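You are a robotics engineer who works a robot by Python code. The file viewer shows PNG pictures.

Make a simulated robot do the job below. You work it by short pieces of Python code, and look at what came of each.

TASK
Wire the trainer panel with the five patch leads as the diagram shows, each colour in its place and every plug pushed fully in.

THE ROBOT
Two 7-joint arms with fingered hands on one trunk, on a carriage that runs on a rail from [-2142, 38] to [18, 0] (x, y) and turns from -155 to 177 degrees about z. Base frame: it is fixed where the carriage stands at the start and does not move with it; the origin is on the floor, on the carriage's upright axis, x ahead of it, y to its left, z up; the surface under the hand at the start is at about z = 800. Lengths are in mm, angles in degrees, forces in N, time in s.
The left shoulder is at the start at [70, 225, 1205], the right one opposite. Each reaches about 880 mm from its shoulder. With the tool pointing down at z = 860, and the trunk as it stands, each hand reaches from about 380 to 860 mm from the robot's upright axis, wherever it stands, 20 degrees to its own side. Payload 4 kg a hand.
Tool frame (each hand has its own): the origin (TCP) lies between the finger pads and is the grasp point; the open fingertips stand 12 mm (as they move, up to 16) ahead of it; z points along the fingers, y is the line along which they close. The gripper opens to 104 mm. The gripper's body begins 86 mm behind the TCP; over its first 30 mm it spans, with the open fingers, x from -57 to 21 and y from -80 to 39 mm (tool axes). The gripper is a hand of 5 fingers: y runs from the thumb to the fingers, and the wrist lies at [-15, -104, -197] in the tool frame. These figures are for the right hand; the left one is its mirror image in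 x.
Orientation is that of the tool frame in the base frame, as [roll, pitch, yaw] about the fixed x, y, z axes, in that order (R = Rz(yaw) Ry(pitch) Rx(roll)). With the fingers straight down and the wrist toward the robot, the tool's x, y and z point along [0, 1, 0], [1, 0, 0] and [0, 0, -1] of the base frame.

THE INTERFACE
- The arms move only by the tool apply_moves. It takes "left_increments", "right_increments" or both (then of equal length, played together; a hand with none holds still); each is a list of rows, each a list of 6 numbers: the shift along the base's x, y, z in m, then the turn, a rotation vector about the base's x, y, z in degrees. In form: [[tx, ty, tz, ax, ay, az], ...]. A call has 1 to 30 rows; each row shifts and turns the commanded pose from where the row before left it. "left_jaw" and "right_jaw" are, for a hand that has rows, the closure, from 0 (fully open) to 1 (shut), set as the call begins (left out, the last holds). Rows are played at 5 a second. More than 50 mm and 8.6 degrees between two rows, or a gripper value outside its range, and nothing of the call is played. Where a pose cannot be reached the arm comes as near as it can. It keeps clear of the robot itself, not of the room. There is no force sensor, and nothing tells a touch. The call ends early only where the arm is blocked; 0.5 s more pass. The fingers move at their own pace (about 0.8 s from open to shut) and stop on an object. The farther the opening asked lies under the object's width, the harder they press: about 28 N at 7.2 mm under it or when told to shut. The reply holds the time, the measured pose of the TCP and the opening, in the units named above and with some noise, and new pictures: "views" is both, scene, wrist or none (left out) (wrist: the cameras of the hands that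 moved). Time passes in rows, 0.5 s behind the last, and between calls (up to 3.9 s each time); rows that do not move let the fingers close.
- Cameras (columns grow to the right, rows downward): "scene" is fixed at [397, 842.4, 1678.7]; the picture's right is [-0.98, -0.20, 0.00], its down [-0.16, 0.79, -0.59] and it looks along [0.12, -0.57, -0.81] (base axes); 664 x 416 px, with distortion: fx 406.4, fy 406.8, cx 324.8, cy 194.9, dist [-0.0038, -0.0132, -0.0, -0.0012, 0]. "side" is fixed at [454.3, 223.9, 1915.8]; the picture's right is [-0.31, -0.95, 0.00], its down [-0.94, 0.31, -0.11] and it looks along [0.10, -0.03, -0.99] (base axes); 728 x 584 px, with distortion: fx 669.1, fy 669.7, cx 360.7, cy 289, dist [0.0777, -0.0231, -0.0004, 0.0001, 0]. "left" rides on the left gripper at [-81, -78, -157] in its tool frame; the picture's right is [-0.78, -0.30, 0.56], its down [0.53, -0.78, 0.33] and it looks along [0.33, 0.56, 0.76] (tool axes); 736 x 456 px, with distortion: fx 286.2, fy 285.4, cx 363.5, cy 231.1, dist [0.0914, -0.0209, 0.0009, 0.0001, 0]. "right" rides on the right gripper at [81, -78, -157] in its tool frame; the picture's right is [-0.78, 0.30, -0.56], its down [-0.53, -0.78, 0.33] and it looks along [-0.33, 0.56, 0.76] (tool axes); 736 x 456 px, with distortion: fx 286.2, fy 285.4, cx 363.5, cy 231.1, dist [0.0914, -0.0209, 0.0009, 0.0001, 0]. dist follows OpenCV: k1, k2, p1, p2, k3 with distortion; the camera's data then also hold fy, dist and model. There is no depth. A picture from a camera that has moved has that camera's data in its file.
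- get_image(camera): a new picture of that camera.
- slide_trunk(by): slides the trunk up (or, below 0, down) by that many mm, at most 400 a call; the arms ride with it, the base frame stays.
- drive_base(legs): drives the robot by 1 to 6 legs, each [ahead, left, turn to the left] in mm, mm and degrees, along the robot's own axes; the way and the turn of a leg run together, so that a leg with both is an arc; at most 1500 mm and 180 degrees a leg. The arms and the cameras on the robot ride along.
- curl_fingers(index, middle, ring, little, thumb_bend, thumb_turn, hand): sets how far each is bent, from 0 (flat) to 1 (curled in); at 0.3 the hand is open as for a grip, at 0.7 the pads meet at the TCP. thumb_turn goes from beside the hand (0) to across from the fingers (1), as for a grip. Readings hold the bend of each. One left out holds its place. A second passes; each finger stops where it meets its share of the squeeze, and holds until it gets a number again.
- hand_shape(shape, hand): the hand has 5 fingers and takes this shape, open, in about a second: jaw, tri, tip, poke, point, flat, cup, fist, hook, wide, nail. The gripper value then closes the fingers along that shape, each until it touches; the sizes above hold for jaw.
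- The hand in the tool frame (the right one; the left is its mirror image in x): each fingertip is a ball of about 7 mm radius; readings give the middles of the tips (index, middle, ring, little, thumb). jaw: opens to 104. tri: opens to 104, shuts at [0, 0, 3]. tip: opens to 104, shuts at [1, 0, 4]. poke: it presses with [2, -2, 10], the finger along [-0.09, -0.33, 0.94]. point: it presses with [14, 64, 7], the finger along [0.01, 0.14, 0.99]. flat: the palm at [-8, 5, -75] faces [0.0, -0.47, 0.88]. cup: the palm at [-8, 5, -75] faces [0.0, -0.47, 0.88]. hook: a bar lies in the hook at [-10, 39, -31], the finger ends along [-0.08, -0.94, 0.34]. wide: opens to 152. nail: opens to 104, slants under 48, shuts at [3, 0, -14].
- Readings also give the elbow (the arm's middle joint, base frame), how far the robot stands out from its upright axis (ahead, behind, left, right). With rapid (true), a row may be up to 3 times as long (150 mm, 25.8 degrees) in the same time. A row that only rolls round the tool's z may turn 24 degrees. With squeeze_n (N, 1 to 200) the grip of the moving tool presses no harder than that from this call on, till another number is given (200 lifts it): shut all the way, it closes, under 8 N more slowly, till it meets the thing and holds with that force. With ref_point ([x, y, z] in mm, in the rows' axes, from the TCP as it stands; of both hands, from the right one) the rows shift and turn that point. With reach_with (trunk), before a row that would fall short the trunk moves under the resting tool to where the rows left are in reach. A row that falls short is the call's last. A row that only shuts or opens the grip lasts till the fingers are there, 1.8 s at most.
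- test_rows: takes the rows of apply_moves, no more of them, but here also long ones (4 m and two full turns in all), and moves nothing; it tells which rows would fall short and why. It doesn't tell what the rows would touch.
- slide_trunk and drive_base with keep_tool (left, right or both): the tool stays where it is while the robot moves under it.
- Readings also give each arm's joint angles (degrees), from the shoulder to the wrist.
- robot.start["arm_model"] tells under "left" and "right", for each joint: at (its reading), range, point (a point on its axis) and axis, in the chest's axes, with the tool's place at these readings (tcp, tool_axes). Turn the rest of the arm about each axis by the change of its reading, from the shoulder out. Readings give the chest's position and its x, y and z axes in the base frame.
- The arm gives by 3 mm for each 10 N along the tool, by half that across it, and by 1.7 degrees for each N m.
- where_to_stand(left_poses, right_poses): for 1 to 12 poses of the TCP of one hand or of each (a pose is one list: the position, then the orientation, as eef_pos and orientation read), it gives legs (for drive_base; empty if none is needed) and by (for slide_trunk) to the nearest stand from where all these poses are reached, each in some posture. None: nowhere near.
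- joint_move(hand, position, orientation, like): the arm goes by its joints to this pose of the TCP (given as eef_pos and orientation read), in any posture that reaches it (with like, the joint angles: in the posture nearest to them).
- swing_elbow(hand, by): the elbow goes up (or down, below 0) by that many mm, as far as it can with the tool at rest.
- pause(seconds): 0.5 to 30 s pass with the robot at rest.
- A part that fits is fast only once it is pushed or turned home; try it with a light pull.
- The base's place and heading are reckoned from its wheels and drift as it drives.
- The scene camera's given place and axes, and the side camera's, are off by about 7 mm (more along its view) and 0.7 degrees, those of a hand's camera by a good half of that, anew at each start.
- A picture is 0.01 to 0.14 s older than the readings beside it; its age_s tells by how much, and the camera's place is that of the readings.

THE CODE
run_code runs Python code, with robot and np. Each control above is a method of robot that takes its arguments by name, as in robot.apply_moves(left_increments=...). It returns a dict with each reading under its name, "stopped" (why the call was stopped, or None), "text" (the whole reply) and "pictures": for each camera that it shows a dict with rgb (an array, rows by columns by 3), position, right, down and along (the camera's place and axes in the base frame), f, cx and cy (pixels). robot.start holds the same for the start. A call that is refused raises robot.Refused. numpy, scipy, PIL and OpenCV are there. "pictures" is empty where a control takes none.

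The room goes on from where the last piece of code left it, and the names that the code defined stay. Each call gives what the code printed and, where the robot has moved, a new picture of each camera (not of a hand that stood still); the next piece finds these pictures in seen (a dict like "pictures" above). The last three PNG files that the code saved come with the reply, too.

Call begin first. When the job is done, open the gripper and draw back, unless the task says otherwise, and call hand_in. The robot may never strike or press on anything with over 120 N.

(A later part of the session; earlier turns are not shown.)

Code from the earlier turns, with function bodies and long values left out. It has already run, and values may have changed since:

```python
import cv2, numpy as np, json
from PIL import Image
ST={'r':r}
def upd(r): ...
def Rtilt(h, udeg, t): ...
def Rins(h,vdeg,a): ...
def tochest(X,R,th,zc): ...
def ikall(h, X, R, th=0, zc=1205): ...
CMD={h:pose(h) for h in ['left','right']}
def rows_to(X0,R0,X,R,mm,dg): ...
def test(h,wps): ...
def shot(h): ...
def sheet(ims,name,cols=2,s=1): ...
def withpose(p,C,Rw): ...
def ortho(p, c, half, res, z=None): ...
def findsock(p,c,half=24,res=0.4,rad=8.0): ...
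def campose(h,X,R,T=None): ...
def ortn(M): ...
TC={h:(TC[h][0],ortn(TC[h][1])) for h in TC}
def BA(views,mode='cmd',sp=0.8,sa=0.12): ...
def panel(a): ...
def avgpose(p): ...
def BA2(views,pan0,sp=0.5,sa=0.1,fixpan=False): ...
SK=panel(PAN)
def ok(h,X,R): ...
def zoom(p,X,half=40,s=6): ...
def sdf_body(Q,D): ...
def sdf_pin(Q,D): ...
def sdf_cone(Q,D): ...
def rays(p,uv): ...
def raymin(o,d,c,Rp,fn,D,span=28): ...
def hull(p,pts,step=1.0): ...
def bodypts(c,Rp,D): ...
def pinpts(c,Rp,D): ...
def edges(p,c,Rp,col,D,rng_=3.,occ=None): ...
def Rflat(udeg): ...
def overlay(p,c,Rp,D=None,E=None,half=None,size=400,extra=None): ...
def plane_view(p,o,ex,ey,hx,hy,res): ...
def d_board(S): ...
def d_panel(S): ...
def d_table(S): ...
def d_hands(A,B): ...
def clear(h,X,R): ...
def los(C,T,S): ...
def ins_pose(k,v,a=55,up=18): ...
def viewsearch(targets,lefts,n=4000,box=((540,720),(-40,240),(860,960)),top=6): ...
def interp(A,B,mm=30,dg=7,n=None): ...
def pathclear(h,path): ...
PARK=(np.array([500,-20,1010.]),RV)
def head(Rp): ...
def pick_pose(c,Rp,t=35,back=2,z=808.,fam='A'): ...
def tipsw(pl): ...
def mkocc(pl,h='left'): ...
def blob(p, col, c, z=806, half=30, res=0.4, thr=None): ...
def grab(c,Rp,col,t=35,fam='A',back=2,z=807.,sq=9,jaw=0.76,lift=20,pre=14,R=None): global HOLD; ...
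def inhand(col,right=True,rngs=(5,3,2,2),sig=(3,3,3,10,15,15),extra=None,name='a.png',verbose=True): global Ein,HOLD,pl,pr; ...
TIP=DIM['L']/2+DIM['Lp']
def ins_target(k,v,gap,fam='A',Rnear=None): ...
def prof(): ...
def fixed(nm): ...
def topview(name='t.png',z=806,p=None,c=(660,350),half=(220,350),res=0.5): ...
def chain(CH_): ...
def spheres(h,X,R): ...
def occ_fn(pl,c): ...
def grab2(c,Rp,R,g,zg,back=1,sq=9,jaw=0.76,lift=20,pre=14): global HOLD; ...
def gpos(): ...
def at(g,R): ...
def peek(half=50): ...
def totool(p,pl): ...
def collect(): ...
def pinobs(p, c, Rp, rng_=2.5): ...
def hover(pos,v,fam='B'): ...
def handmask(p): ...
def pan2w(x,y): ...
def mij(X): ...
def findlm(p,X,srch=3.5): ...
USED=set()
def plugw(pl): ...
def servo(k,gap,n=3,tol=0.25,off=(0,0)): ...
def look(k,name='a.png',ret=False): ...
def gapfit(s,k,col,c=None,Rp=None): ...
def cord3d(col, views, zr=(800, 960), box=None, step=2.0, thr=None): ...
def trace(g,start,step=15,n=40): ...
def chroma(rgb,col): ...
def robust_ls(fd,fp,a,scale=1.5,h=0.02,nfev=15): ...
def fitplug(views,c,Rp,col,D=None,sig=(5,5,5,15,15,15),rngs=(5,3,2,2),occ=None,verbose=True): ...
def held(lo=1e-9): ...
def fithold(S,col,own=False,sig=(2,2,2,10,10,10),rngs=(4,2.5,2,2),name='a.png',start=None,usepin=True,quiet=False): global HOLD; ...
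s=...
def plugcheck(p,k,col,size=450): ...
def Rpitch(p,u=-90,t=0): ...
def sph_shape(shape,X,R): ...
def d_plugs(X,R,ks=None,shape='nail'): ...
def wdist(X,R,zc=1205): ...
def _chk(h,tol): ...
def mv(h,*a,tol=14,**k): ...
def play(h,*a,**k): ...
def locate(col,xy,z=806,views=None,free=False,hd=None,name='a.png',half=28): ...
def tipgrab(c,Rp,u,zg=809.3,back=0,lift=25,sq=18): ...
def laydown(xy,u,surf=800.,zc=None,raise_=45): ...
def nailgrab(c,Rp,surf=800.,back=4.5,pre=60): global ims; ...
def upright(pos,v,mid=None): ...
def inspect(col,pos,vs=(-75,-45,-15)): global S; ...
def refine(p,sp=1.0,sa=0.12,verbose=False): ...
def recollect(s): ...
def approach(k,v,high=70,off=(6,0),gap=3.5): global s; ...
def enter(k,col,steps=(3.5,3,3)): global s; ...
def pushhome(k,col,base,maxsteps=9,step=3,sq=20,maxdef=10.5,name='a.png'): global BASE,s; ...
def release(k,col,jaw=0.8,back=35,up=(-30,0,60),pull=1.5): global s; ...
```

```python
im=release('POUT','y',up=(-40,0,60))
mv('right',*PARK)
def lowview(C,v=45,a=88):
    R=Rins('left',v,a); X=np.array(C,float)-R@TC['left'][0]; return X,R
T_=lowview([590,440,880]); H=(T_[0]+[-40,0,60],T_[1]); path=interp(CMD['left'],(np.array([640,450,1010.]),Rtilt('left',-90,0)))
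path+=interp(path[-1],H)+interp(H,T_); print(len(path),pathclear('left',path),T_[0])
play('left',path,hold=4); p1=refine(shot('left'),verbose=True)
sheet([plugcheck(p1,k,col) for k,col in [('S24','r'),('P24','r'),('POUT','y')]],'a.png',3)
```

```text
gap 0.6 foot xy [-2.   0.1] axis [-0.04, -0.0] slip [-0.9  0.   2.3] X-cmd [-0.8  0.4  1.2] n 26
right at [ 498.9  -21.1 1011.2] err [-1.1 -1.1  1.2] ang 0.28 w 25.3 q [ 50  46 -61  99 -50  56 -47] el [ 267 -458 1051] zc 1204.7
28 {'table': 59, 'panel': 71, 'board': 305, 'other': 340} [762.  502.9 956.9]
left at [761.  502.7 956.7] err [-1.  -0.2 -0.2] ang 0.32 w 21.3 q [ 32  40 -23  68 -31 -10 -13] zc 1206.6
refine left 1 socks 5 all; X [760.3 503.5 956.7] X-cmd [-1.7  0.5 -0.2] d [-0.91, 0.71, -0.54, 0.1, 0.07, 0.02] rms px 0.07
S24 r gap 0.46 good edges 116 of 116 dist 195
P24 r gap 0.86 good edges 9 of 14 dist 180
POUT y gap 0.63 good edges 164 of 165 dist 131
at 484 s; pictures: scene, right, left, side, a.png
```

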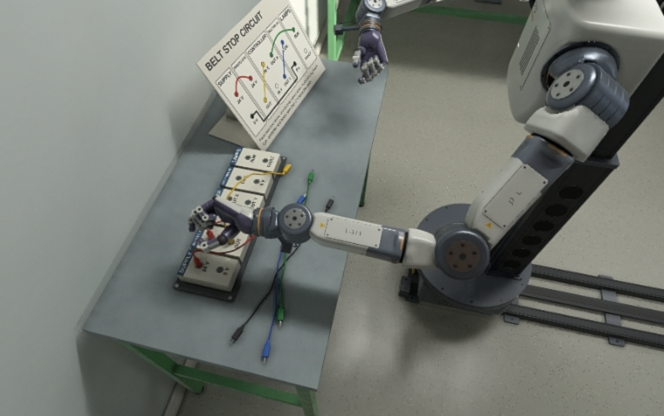

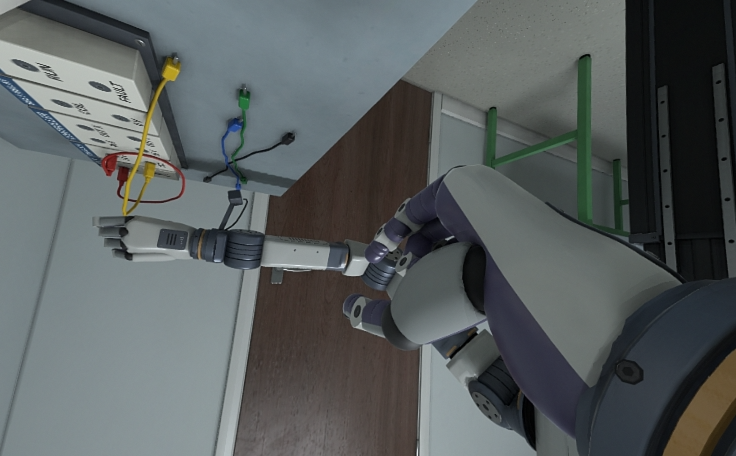

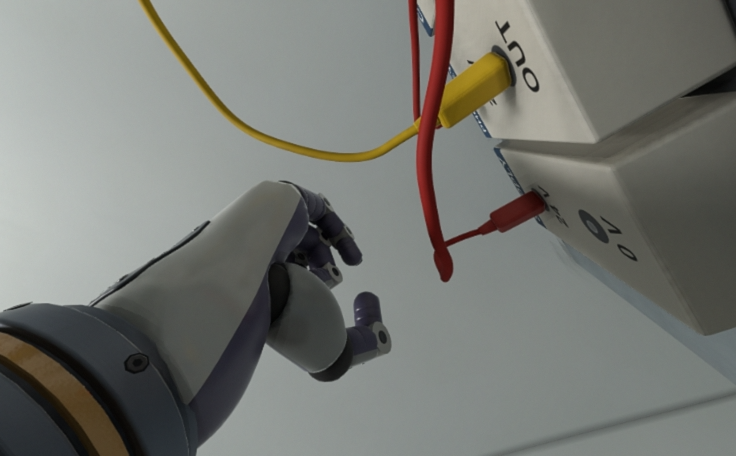

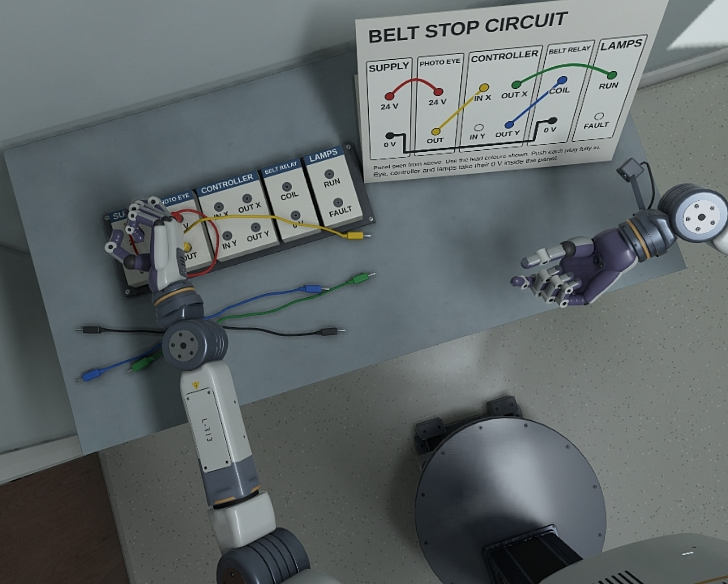

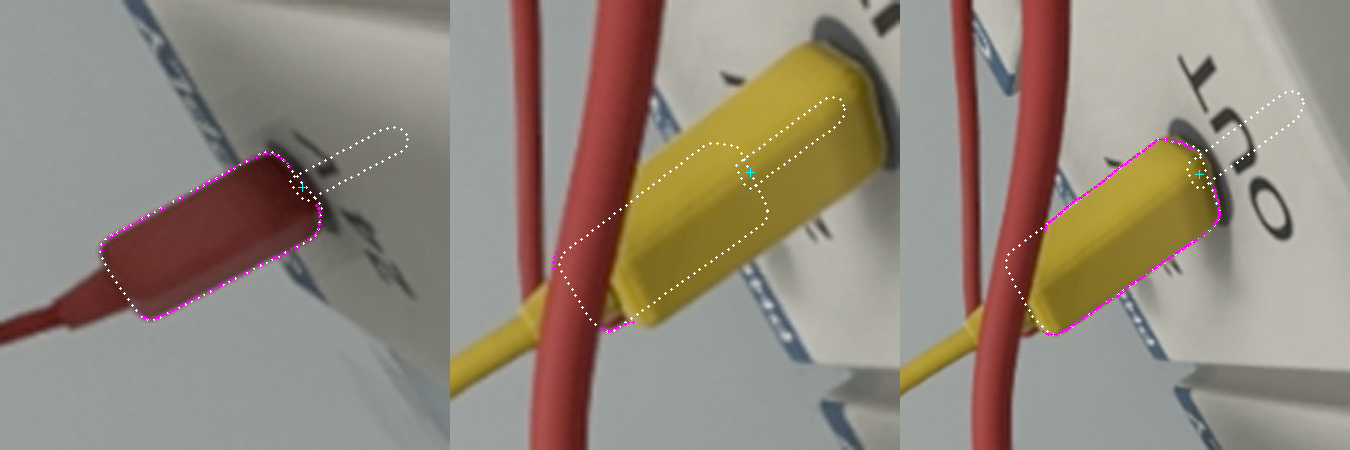

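```python
mv('left',d=[-50,0,70])
path=interp(CMD['left'],(np.array([620,300,990.]),Rtilt('left',-100,0))); print(pathclear('left',path)); play('left',path,hold=0)
mv('left',[650,270,940],Rtilt('left',-100,0),hold=3); p1=refine(shot('left'),verbose=True)
mv('left',[700,230,950],Rtilt('left',-130,-15),hold=3); p2=refine(shot('left'),verbose=True)
c,Rp=locate('y',[655,165],z=808,views=[p1,p2],free=True,half=35)
Image.fromarray(ortho(p1,[660,180,806],(90,120),0.3)[0]).save('b.png')
for u in [head(Rp)]:
    print(clear('left',np.array([c[0],c[1],813.]),Rtilt('left',u,0)))
```

```text
left at [ 711.1  505.2 1028.1] err [-0.9  2.3  1.2] ang 0.39 w 21.3 q [ 29  56 -29  88 -16 -22 -12] el [ 184  499 1041] zc 1206.6
{'table': 142, 'panel': 157, 'board': 236, 'other': 253}
left at [619.8 300.1 991.8] err [-0.2  0.1  1.8] ang 0.22 w 21.3 q [ 44  42 -24  98  47 -85  15] zc 1206.5
left at [647.  270.7 941.6] err [-3.   0.7  1.6] ang 0.17 w 21.3 q [ 44  37 -28  92  42 -79  15] el [ 275  418 1017] zc 1206.5
refine left 4 socks 18 all; X [647.8 270.3 942.1] X-cmd [-2.2  0.3  2.1] d [0.98, 0.49, -0.2, 0.01, -0.03, 0.07] rms px 0.04
left at [697.  231.  951.9] err [-3.   1.   1.9] ang 0.52 w 21.3 q [ 53  32 -37  81  48 -72 -18] el [ 315  395 1040] zc 1206.5
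refine left 6 socks 28 all; X [696.8 230.9 952.2] X-cmd [-3.2  0.9  2.2] d [-0.18, 0.89, 0.67, 0.14, -0.08, -0.03] rms px 0.05
y c [657.2 171.1 807.7] head -107.8 pitch 0.6 roll 11.9 n [68, 72] bias -0.10
{'table': 20, 'panel': -19, 'board': 50, 'other': 117}
at 492 s; pictures: scene, left, side, a.png, b.png
```

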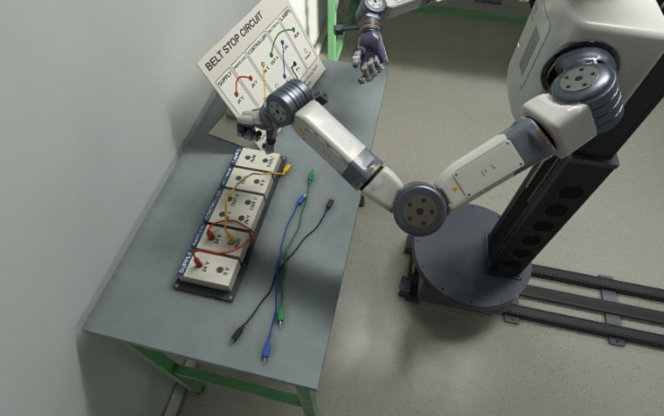

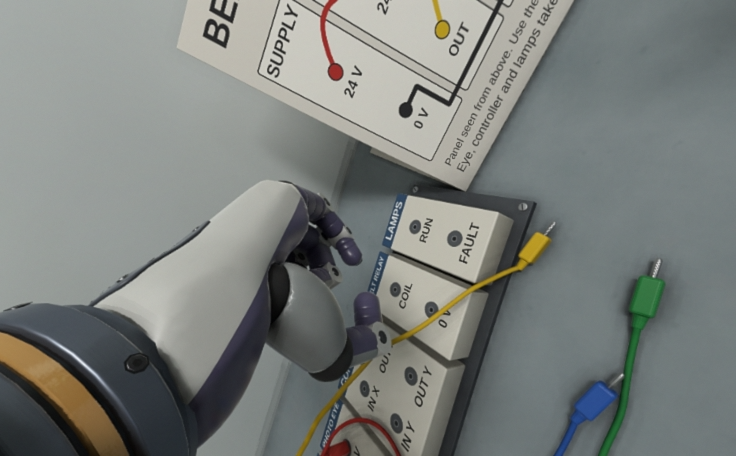

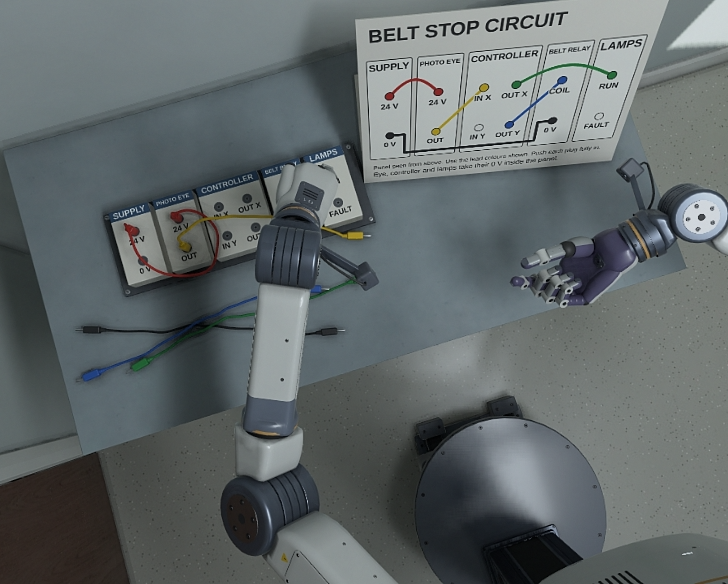

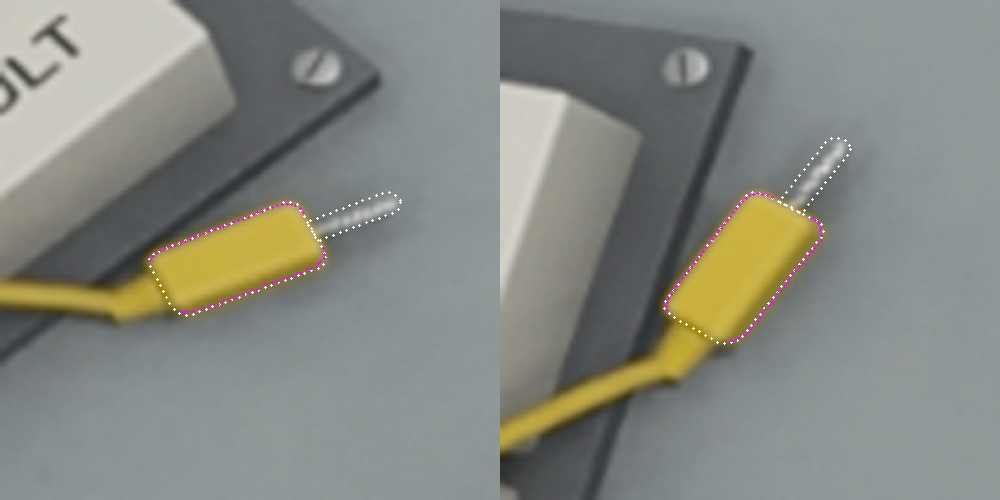

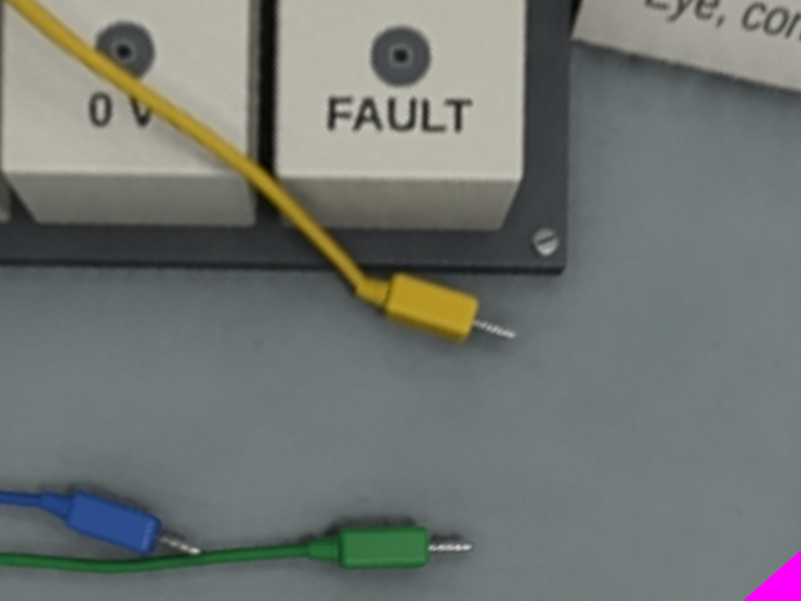

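```python
pr=refine(shot('right'))
g=cord3d('y',[p1,p2,pr],box=((640,760),(180,330)),zr=(800,950),step=1.2,thr=30); print(len(g))
T=trace(g[np.linalg.norm(g-c,axis=1)>20],c-Rp[:,0]*22,12,n=14); print(T.round().astype(int).tolist())
```

```text
5430
[[664, 192, 807], [669, 199, 815], [673, 206, 824], [676, 212, 833], [679, 219, 841], [682, 226, 850], [684, 234, 857], [686, 242, 865], [688, 249, 873], [690, 257, 880], [693, 264, 888], [696, 271, 896], [699, 275, 905]]
at 492 s; pictures: none, as the robot has not moved
```

```python
upd(robot.hand_shape(shape='tip',hand='left'))
R=Rtilt('left',-107,-40); cp=np.array([684,234,857.5]); X=cp-R@[0,0,2.5]
path=interp(CMD['left'],(X-R[:,2]*50,R)); print(pathclear('left',path),clear('left',X,R)); play('left',path,jaw=0.75,hold=3)
pl=refine(shot('left')); e=pl['X']-CMD['left'][0]; print(e)
mv('left',X-e,R,mm=8,hold=3); ims=[]; peek(70)
mv('left',jaw=1.0,sq=8,hold=8,quiet=True); peek(70)
mv('left',d=[-25,12,8],mm=6,hold=1); peek(70)
mv('left',d=[-28,12,-22],mm=6,hold=2); peek(70)
sheet(ims,'a.png',4,3)
```

```text
{'table': 88, 'panel': 46, 'board': 94, 'other': 69} {'table': 49, 'panel': 7, 'board': 89, 'other': 110}
left at [673.8 200.4 899.8] err [-0.3 -1.3  2.1] ang 0.43 w 25.1 q [ 48  23 -52  88   1 -83  13] zc 1206.5
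[-1.  -0.4  2.3]
left at [683.4 233.4 857.8] err [-1.2  0.6  0.7] ang 0.32 w 26.8 q [ 45  25 -52  83   1 -75  14] el [300 355 991] zc 1206.5
26.8 [[-0.1, 19.6, 4.0], [0.4, -22.1, 3.7]]
0.0 [[-1.3, 6.0, 4.5], [-0.1, -7.0, 3.7]]
left at [657.7 246.1 867.9] err [-1.9  1.3  2.8] ang 0.43 w 0.0 q [ 43  29 -52  91   2 -78  15] el [288 380 989] zc 1204.4
0.0 [[-1.3, 6.0, 4.5], [-0.1, -7.0, 3.7]]
left at [630.2 257.3 845.3] err [-1.4  0.5  2.2] ang 0.32 w 0.0 q [ 39  33 -52  96   0 -78  17] el [263 396 983] zc 1204.4
0.0 [[-1.3, 6.0, 4.5], [-0.1, -7.0, 3.7]]
at 504 s; pictures: scene, left, side, a.png
```

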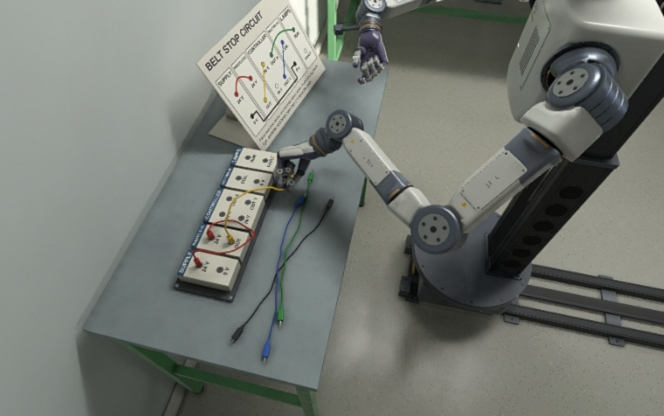

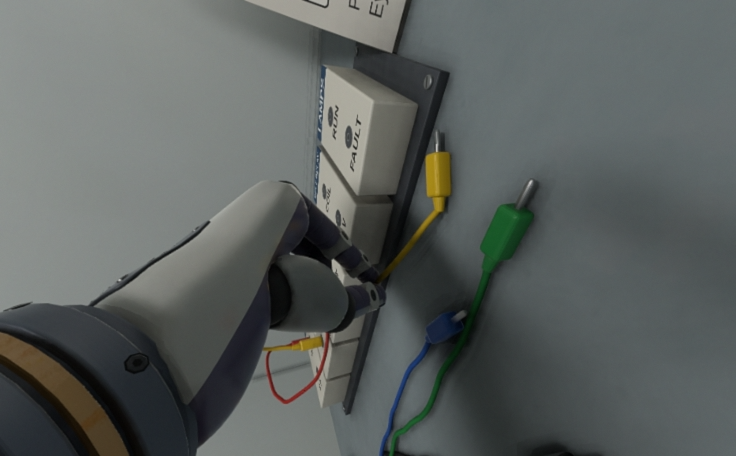

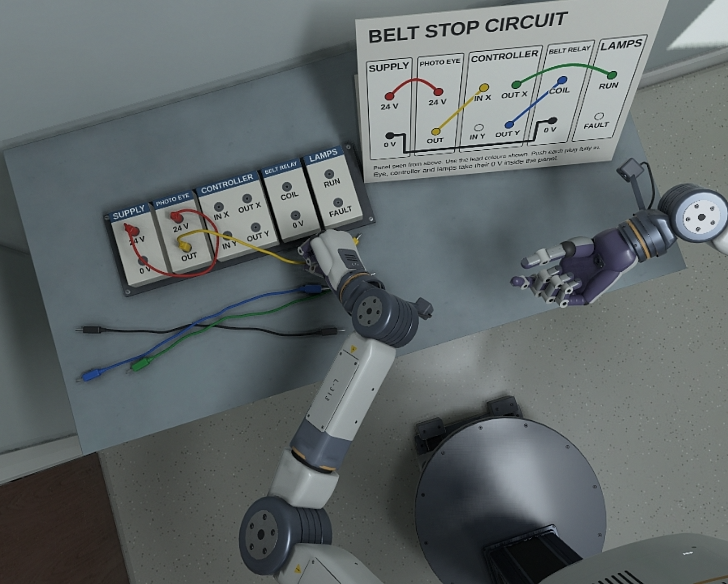

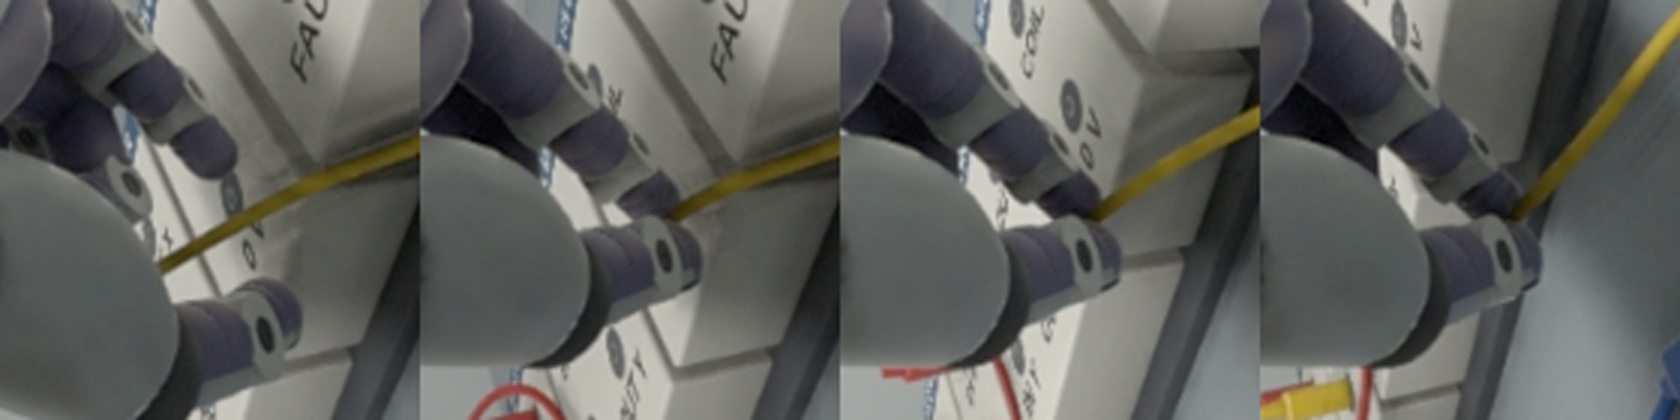

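```python
A=CMD['left']; B=(np.array([615,255,935.]),Rtilt('left',-100,-45)); C=(np.array([515,440,935.]),Rtilt('left',-40,-45))
print(pathclear('left',interp(A,B)+interp(B,C)))
ims=[]
play('left',interp(A,B,mm=12),hold=1); p=shot('left'); ims.append(p['rgb']); print(held())
play('left',interp(B,C,mm=14,dg=5),hold=2); p=shot('left'); ims.append(p['rgb']); print(held())
sheet(ims,'a.png',2)
```

```text
{'table': 56, 'panel': 29, 'board': 142, 'other': 81}
left at [613.3 255.7 936.7] err [-1.7  0.7  1.7] ang 0.22 w 0.0 q [ 45  30 -50 103  -2 -97  14] zc 1204.4
13.1
left at [514.2 439.2 936. ] err [-0.8 -0.8  1. ] ang 0.23 w 0.0 q [  32   15   -7   91  -45 -115    9] zc 1204.2
13.1
at 511 s; pictures: scene, left, side, a.png
```

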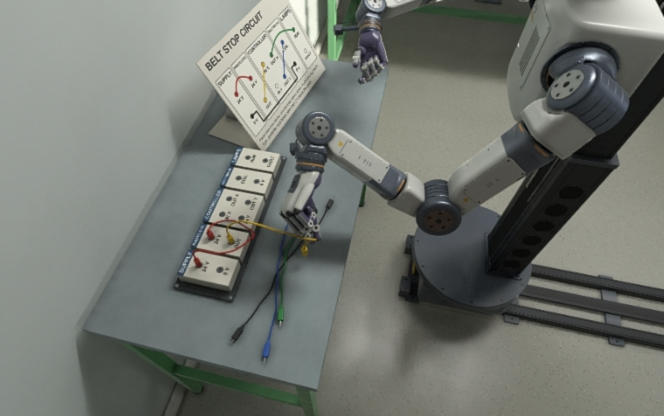

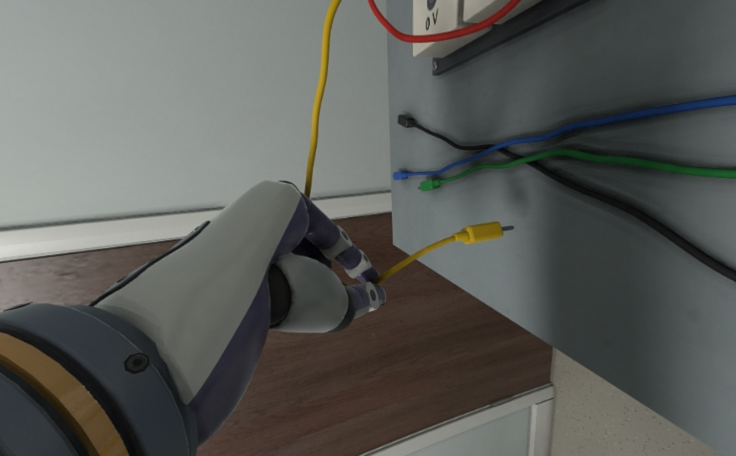

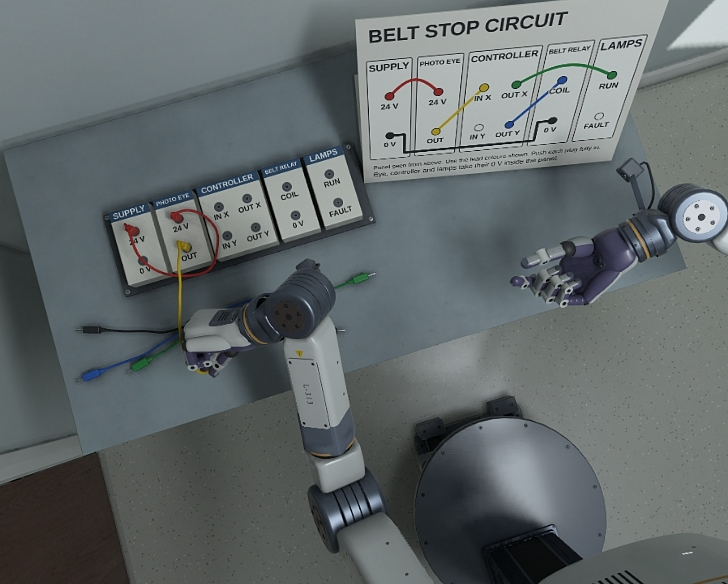

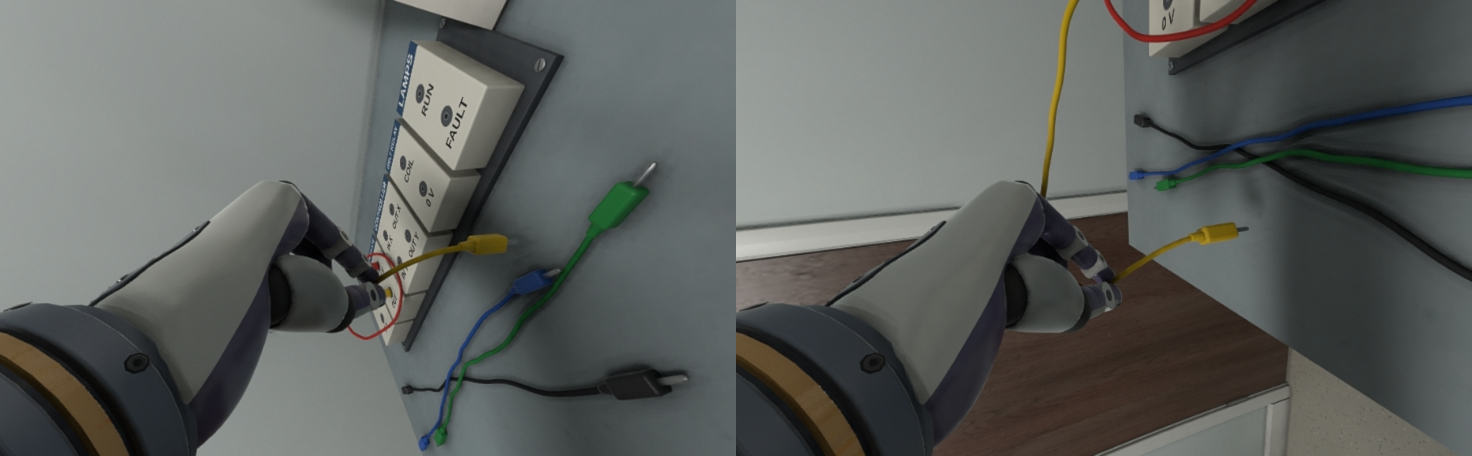

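```python
import inspect as _ins
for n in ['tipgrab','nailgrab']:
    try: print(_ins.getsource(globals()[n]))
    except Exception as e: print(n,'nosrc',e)
from PIL import Image
ps={c:robot.get_image(camera=c)['pictures'][c] for c in ['side','scene','left']}
for c,p in ps.items():
    Image.fromarray(p['rgb']).resize((p['rgb'].shape[1]*3//2,p['rgb'].shape[0]*3//2),Image.LANCZOS).save(c+'_now.png')
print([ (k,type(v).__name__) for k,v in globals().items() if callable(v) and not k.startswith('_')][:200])
```

```text
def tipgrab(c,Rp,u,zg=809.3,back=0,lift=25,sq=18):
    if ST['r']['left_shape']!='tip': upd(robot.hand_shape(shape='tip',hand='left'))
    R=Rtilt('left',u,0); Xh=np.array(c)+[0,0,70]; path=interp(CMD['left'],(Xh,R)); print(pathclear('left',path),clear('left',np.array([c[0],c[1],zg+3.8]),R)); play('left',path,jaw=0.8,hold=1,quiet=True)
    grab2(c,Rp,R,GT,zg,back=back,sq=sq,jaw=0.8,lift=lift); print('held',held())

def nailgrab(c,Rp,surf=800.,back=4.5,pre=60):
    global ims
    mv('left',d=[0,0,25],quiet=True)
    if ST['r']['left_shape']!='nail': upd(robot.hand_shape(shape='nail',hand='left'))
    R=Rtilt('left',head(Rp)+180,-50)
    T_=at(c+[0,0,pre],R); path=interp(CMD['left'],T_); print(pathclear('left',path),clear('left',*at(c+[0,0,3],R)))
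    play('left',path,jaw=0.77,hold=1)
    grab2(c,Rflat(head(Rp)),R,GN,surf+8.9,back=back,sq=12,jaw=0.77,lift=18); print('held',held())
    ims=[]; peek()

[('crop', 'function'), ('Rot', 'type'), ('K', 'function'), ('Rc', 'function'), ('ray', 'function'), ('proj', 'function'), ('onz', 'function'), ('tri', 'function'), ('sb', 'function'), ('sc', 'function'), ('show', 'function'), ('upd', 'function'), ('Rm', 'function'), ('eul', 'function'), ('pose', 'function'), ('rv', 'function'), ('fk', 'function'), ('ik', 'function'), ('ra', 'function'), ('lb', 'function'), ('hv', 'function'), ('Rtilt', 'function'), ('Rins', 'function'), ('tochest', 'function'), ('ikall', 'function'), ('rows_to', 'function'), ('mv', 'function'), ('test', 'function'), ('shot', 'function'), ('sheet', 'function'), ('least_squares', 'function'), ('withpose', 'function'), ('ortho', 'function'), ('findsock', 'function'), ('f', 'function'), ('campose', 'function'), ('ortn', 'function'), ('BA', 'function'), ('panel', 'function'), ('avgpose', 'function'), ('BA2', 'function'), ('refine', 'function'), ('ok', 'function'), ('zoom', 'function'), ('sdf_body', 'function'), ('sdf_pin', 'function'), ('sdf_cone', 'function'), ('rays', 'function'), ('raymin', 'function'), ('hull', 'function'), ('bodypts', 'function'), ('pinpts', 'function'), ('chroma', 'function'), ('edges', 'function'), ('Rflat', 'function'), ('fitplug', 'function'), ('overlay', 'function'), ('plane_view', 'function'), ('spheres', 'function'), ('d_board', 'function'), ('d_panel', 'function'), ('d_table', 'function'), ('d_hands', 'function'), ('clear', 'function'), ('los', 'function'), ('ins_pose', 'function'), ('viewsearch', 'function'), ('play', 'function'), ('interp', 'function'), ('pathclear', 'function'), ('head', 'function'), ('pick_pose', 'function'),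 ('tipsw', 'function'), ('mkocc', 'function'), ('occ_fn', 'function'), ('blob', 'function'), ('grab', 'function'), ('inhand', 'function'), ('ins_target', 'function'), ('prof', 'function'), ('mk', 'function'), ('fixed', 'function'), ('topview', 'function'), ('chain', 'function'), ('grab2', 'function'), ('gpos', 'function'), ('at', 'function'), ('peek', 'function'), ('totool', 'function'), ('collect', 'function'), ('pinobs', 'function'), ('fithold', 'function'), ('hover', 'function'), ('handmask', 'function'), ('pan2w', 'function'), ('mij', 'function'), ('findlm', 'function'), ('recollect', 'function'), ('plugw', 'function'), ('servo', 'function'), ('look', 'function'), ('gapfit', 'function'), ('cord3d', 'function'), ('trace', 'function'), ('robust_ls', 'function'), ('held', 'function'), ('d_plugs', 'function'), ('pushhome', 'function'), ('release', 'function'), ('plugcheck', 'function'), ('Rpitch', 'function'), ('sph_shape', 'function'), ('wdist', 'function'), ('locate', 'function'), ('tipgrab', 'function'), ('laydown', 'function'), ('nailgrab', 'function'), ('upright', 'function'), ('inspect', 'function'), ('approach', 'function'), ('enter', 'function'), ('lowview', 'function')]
at 512 s; pictures: side_now.png, scene_now.png, left_now.png
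```

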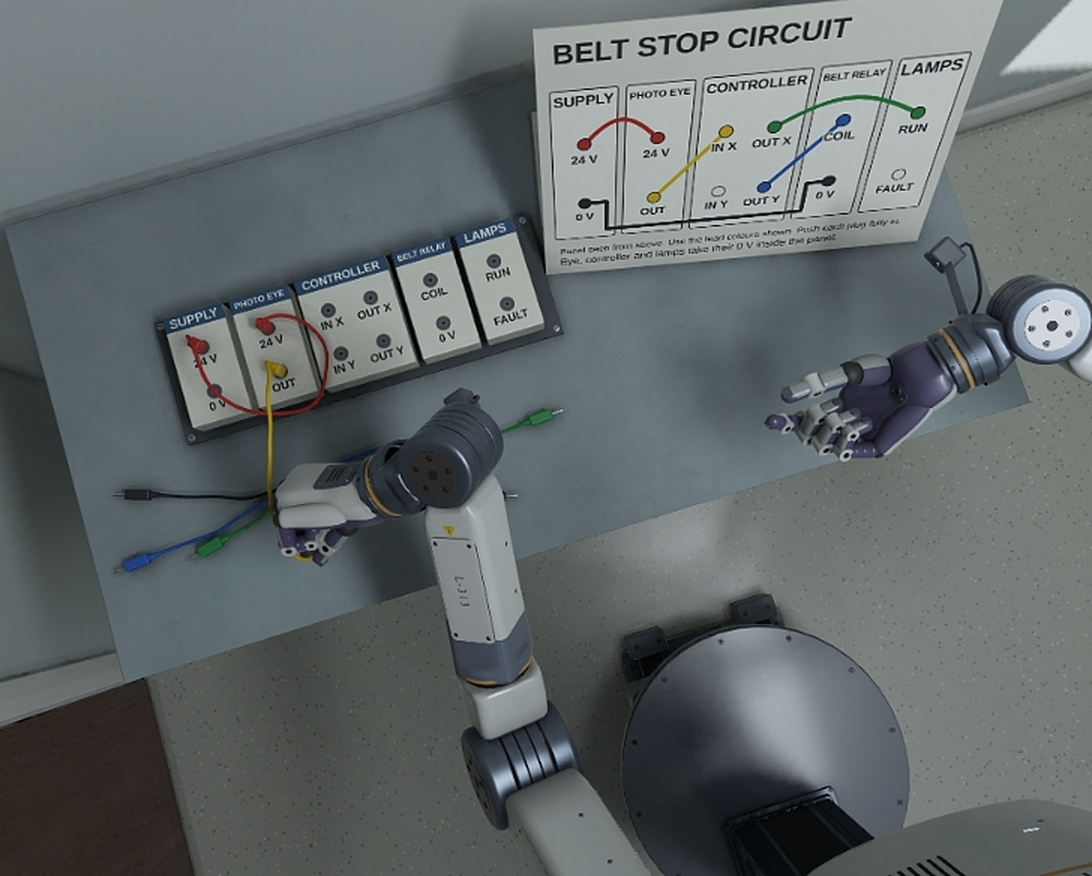

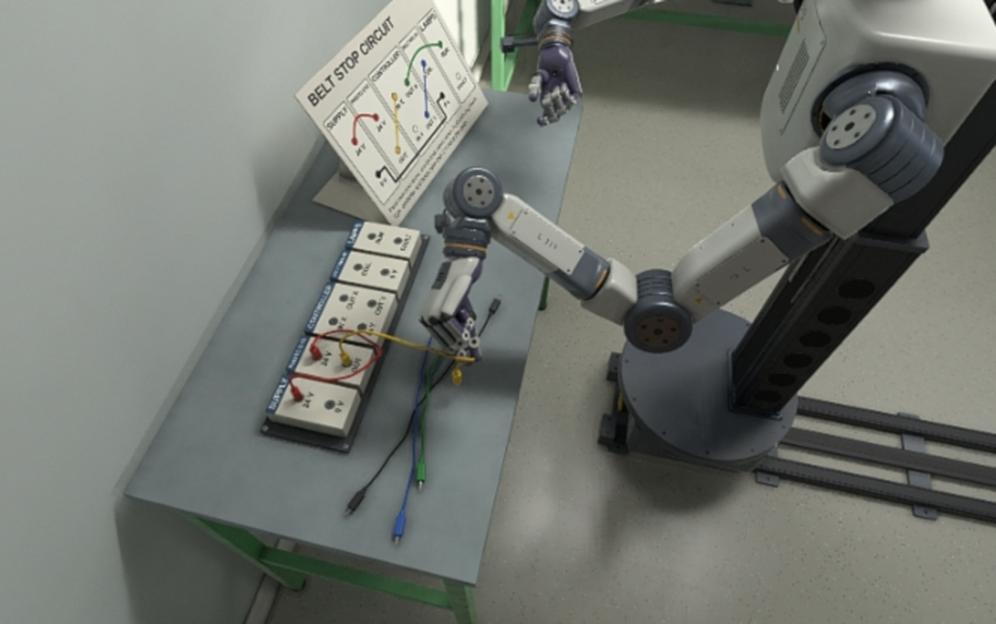

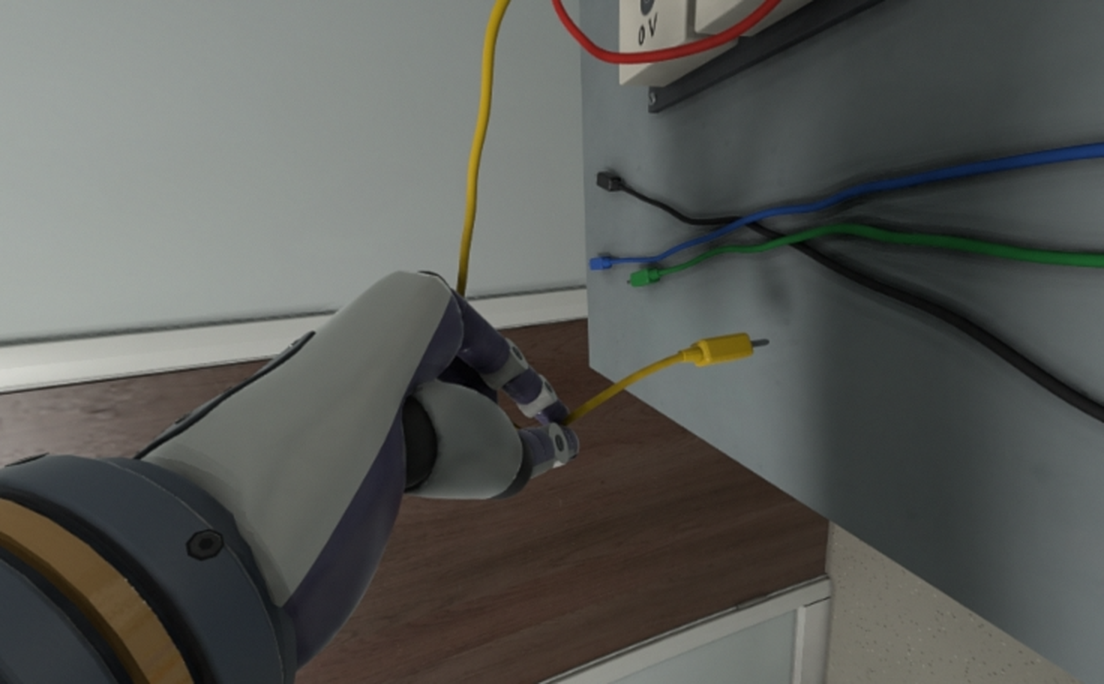

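```python
R0=CMD['left'][1]
P1=(np.array([515,436,918.]),Rtilt('left',-43,-43)); P2=(np.array([515,410,885.]),Rtilt('left',-50,-38))
path=interp(CMD['left'],P1,mm=6)+interp(P1,P2,mm=7,dg=3)
print(pathclear('left',path))
play('left',path,hold=2); print(held())
pl=refine(shot('left')); ps=fixed('scene')
Image.fromarray(pl['rgb']).save('a.png')
im,_=zoom(ps,np.array([540,430,830.]),70,5); Image.fromarray(im).save('b.png')
```

```text
{'table': 75, 'panel': 128, 'board': 232, 'other': 211}
left at [514.5 411.  888.2] err [-0.5  1.   3.2] ang 0.33 w 0.0 q [  23   11   -4   98  -40 -106   11] zc 1205.8
13.1
at 514 s; pictures: scene, left, side, a.png, b.png
```

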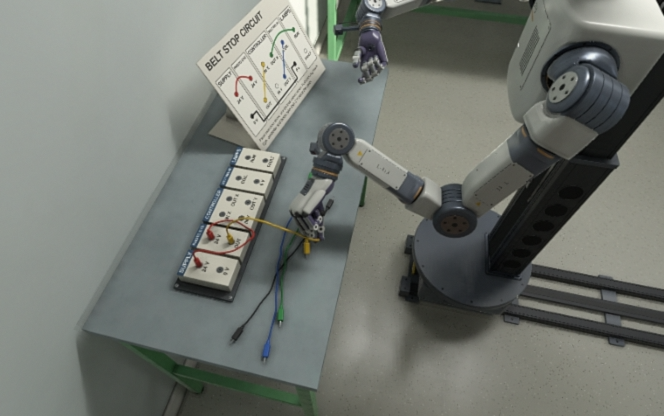

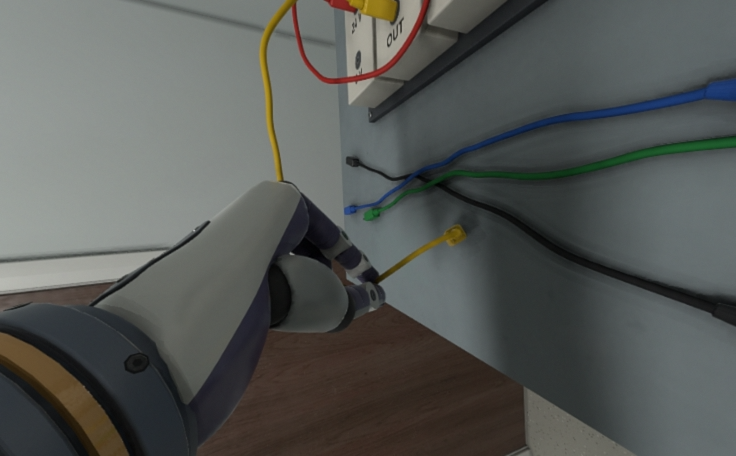

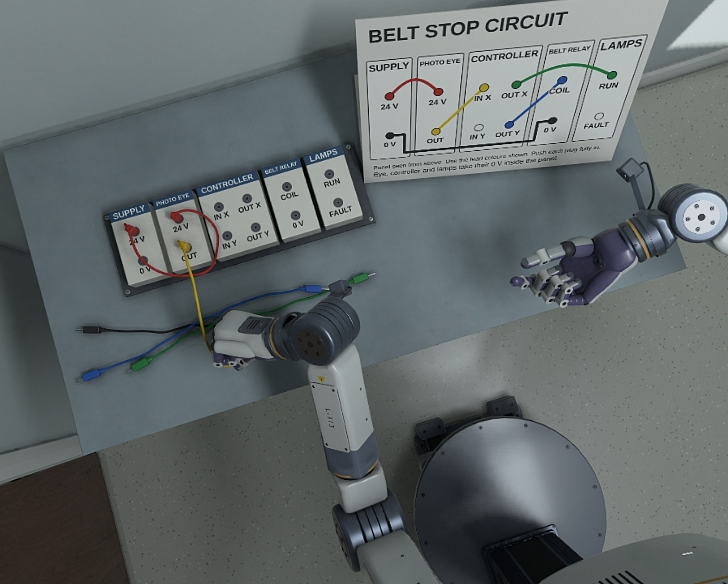

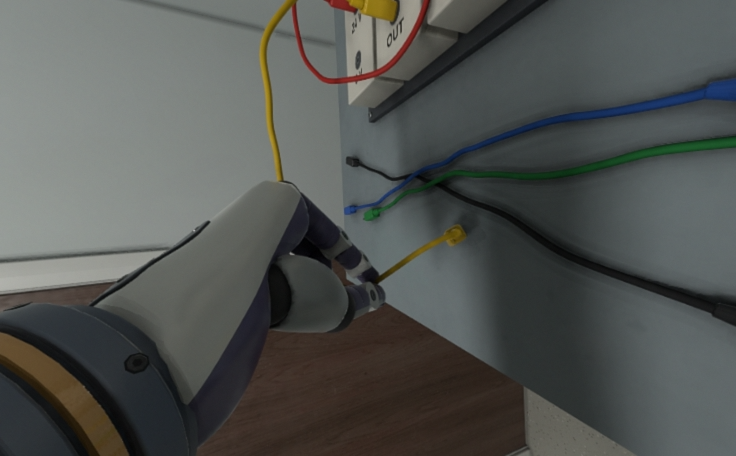

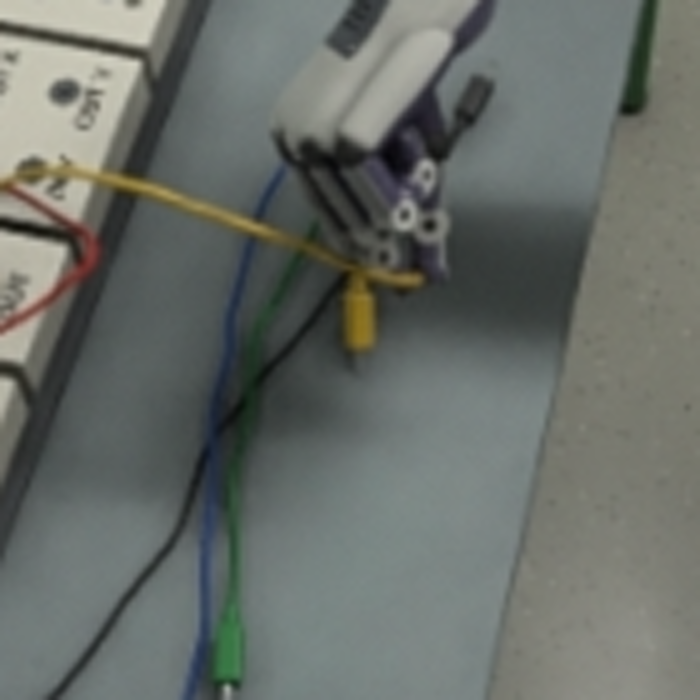

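```python
P3=(np.array([513,380,850.]),Rtilt('left',-55,-33)); P4=(np.array([512,362,822.]),Rtilt('left',-58,-30))
path=interp(CMD['left'],P3,mm=7,dg=3)+interp(P3,P4,mm=6,dg=3)
print(pathclear('left',path))
play('left',path,hold=2); print(held())
pl=refine(shot('left')); ps=fixed('scene')
im,_=zoom(ps,np.array([540,410,810.]),70,5); Image.fromarray(im).save('b.png')
```

```text
{'table': 12, 'panel': 108, 'board': 225, 'other': 183}
left at [511.9 362.9 825.2] err [-0.1  0.9  3.2] ang 0.44 w 0.0 q [ 14  10  -7 102 -32 -98  19] zc 1205.2
13.1
at 517 s; pictures: scene, left, side, b.png
```

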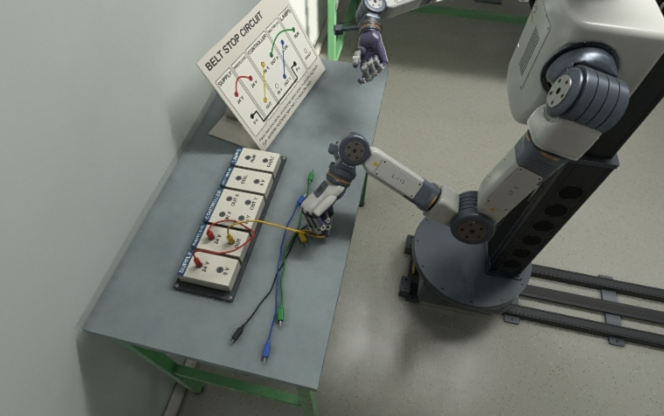

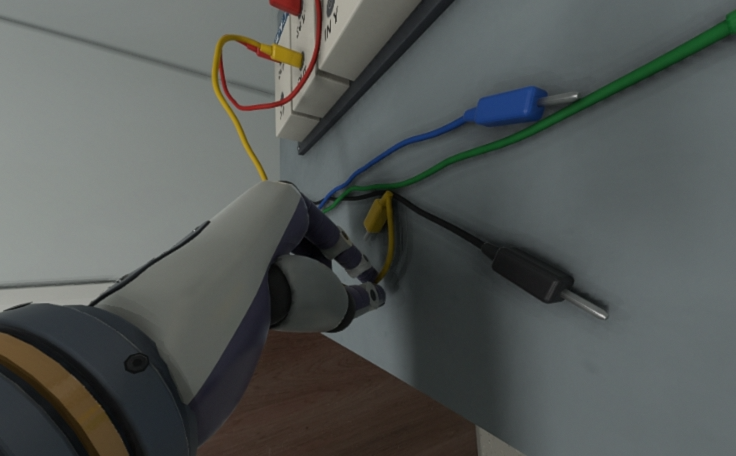

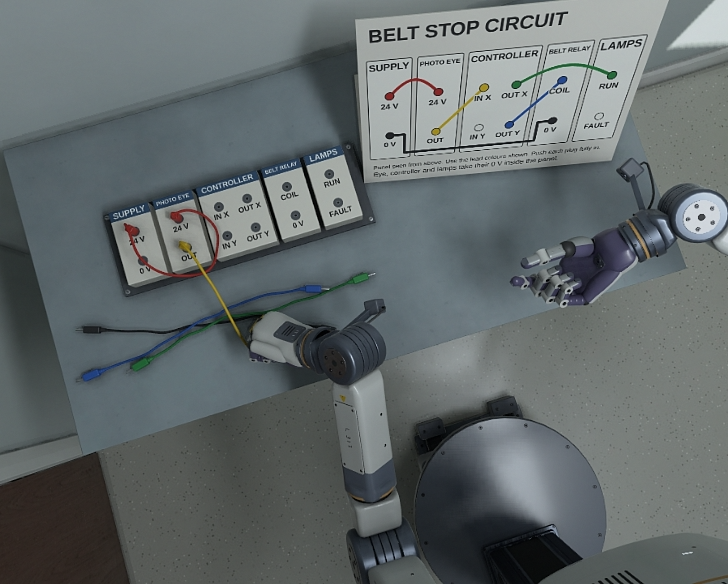

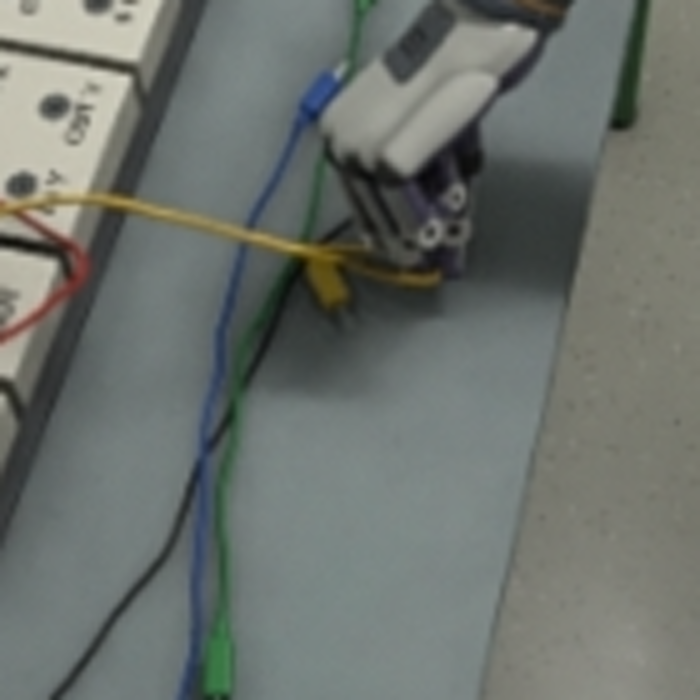

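```python
P5=(np.array([490,385,828.]),Rtilt('left',-45,-30))
path=interp(CMD['left'],P5,mm=5,dg=3)
print(pathclear('left',path))
play('left',path,hold=2); print(held())
pl=refine(shot('left')); ps=fixed('scene')
im,_=zoom(ps,np.array([540,410,810.]),70,5); Image.fromarray(im).save('b.png')
```

```text
{'table': 12, 'panel': 110, 'board': 224, 'other': 185}
left at [489.3 386.6 831.5] err [-0.7  1.6  3.5] ang 0.45 w 0.0 q [  15   10   -4  101  -36 -104   24] zc 1205.2
13.1
at 519 s; pictures: scene, left, side, b.png
```

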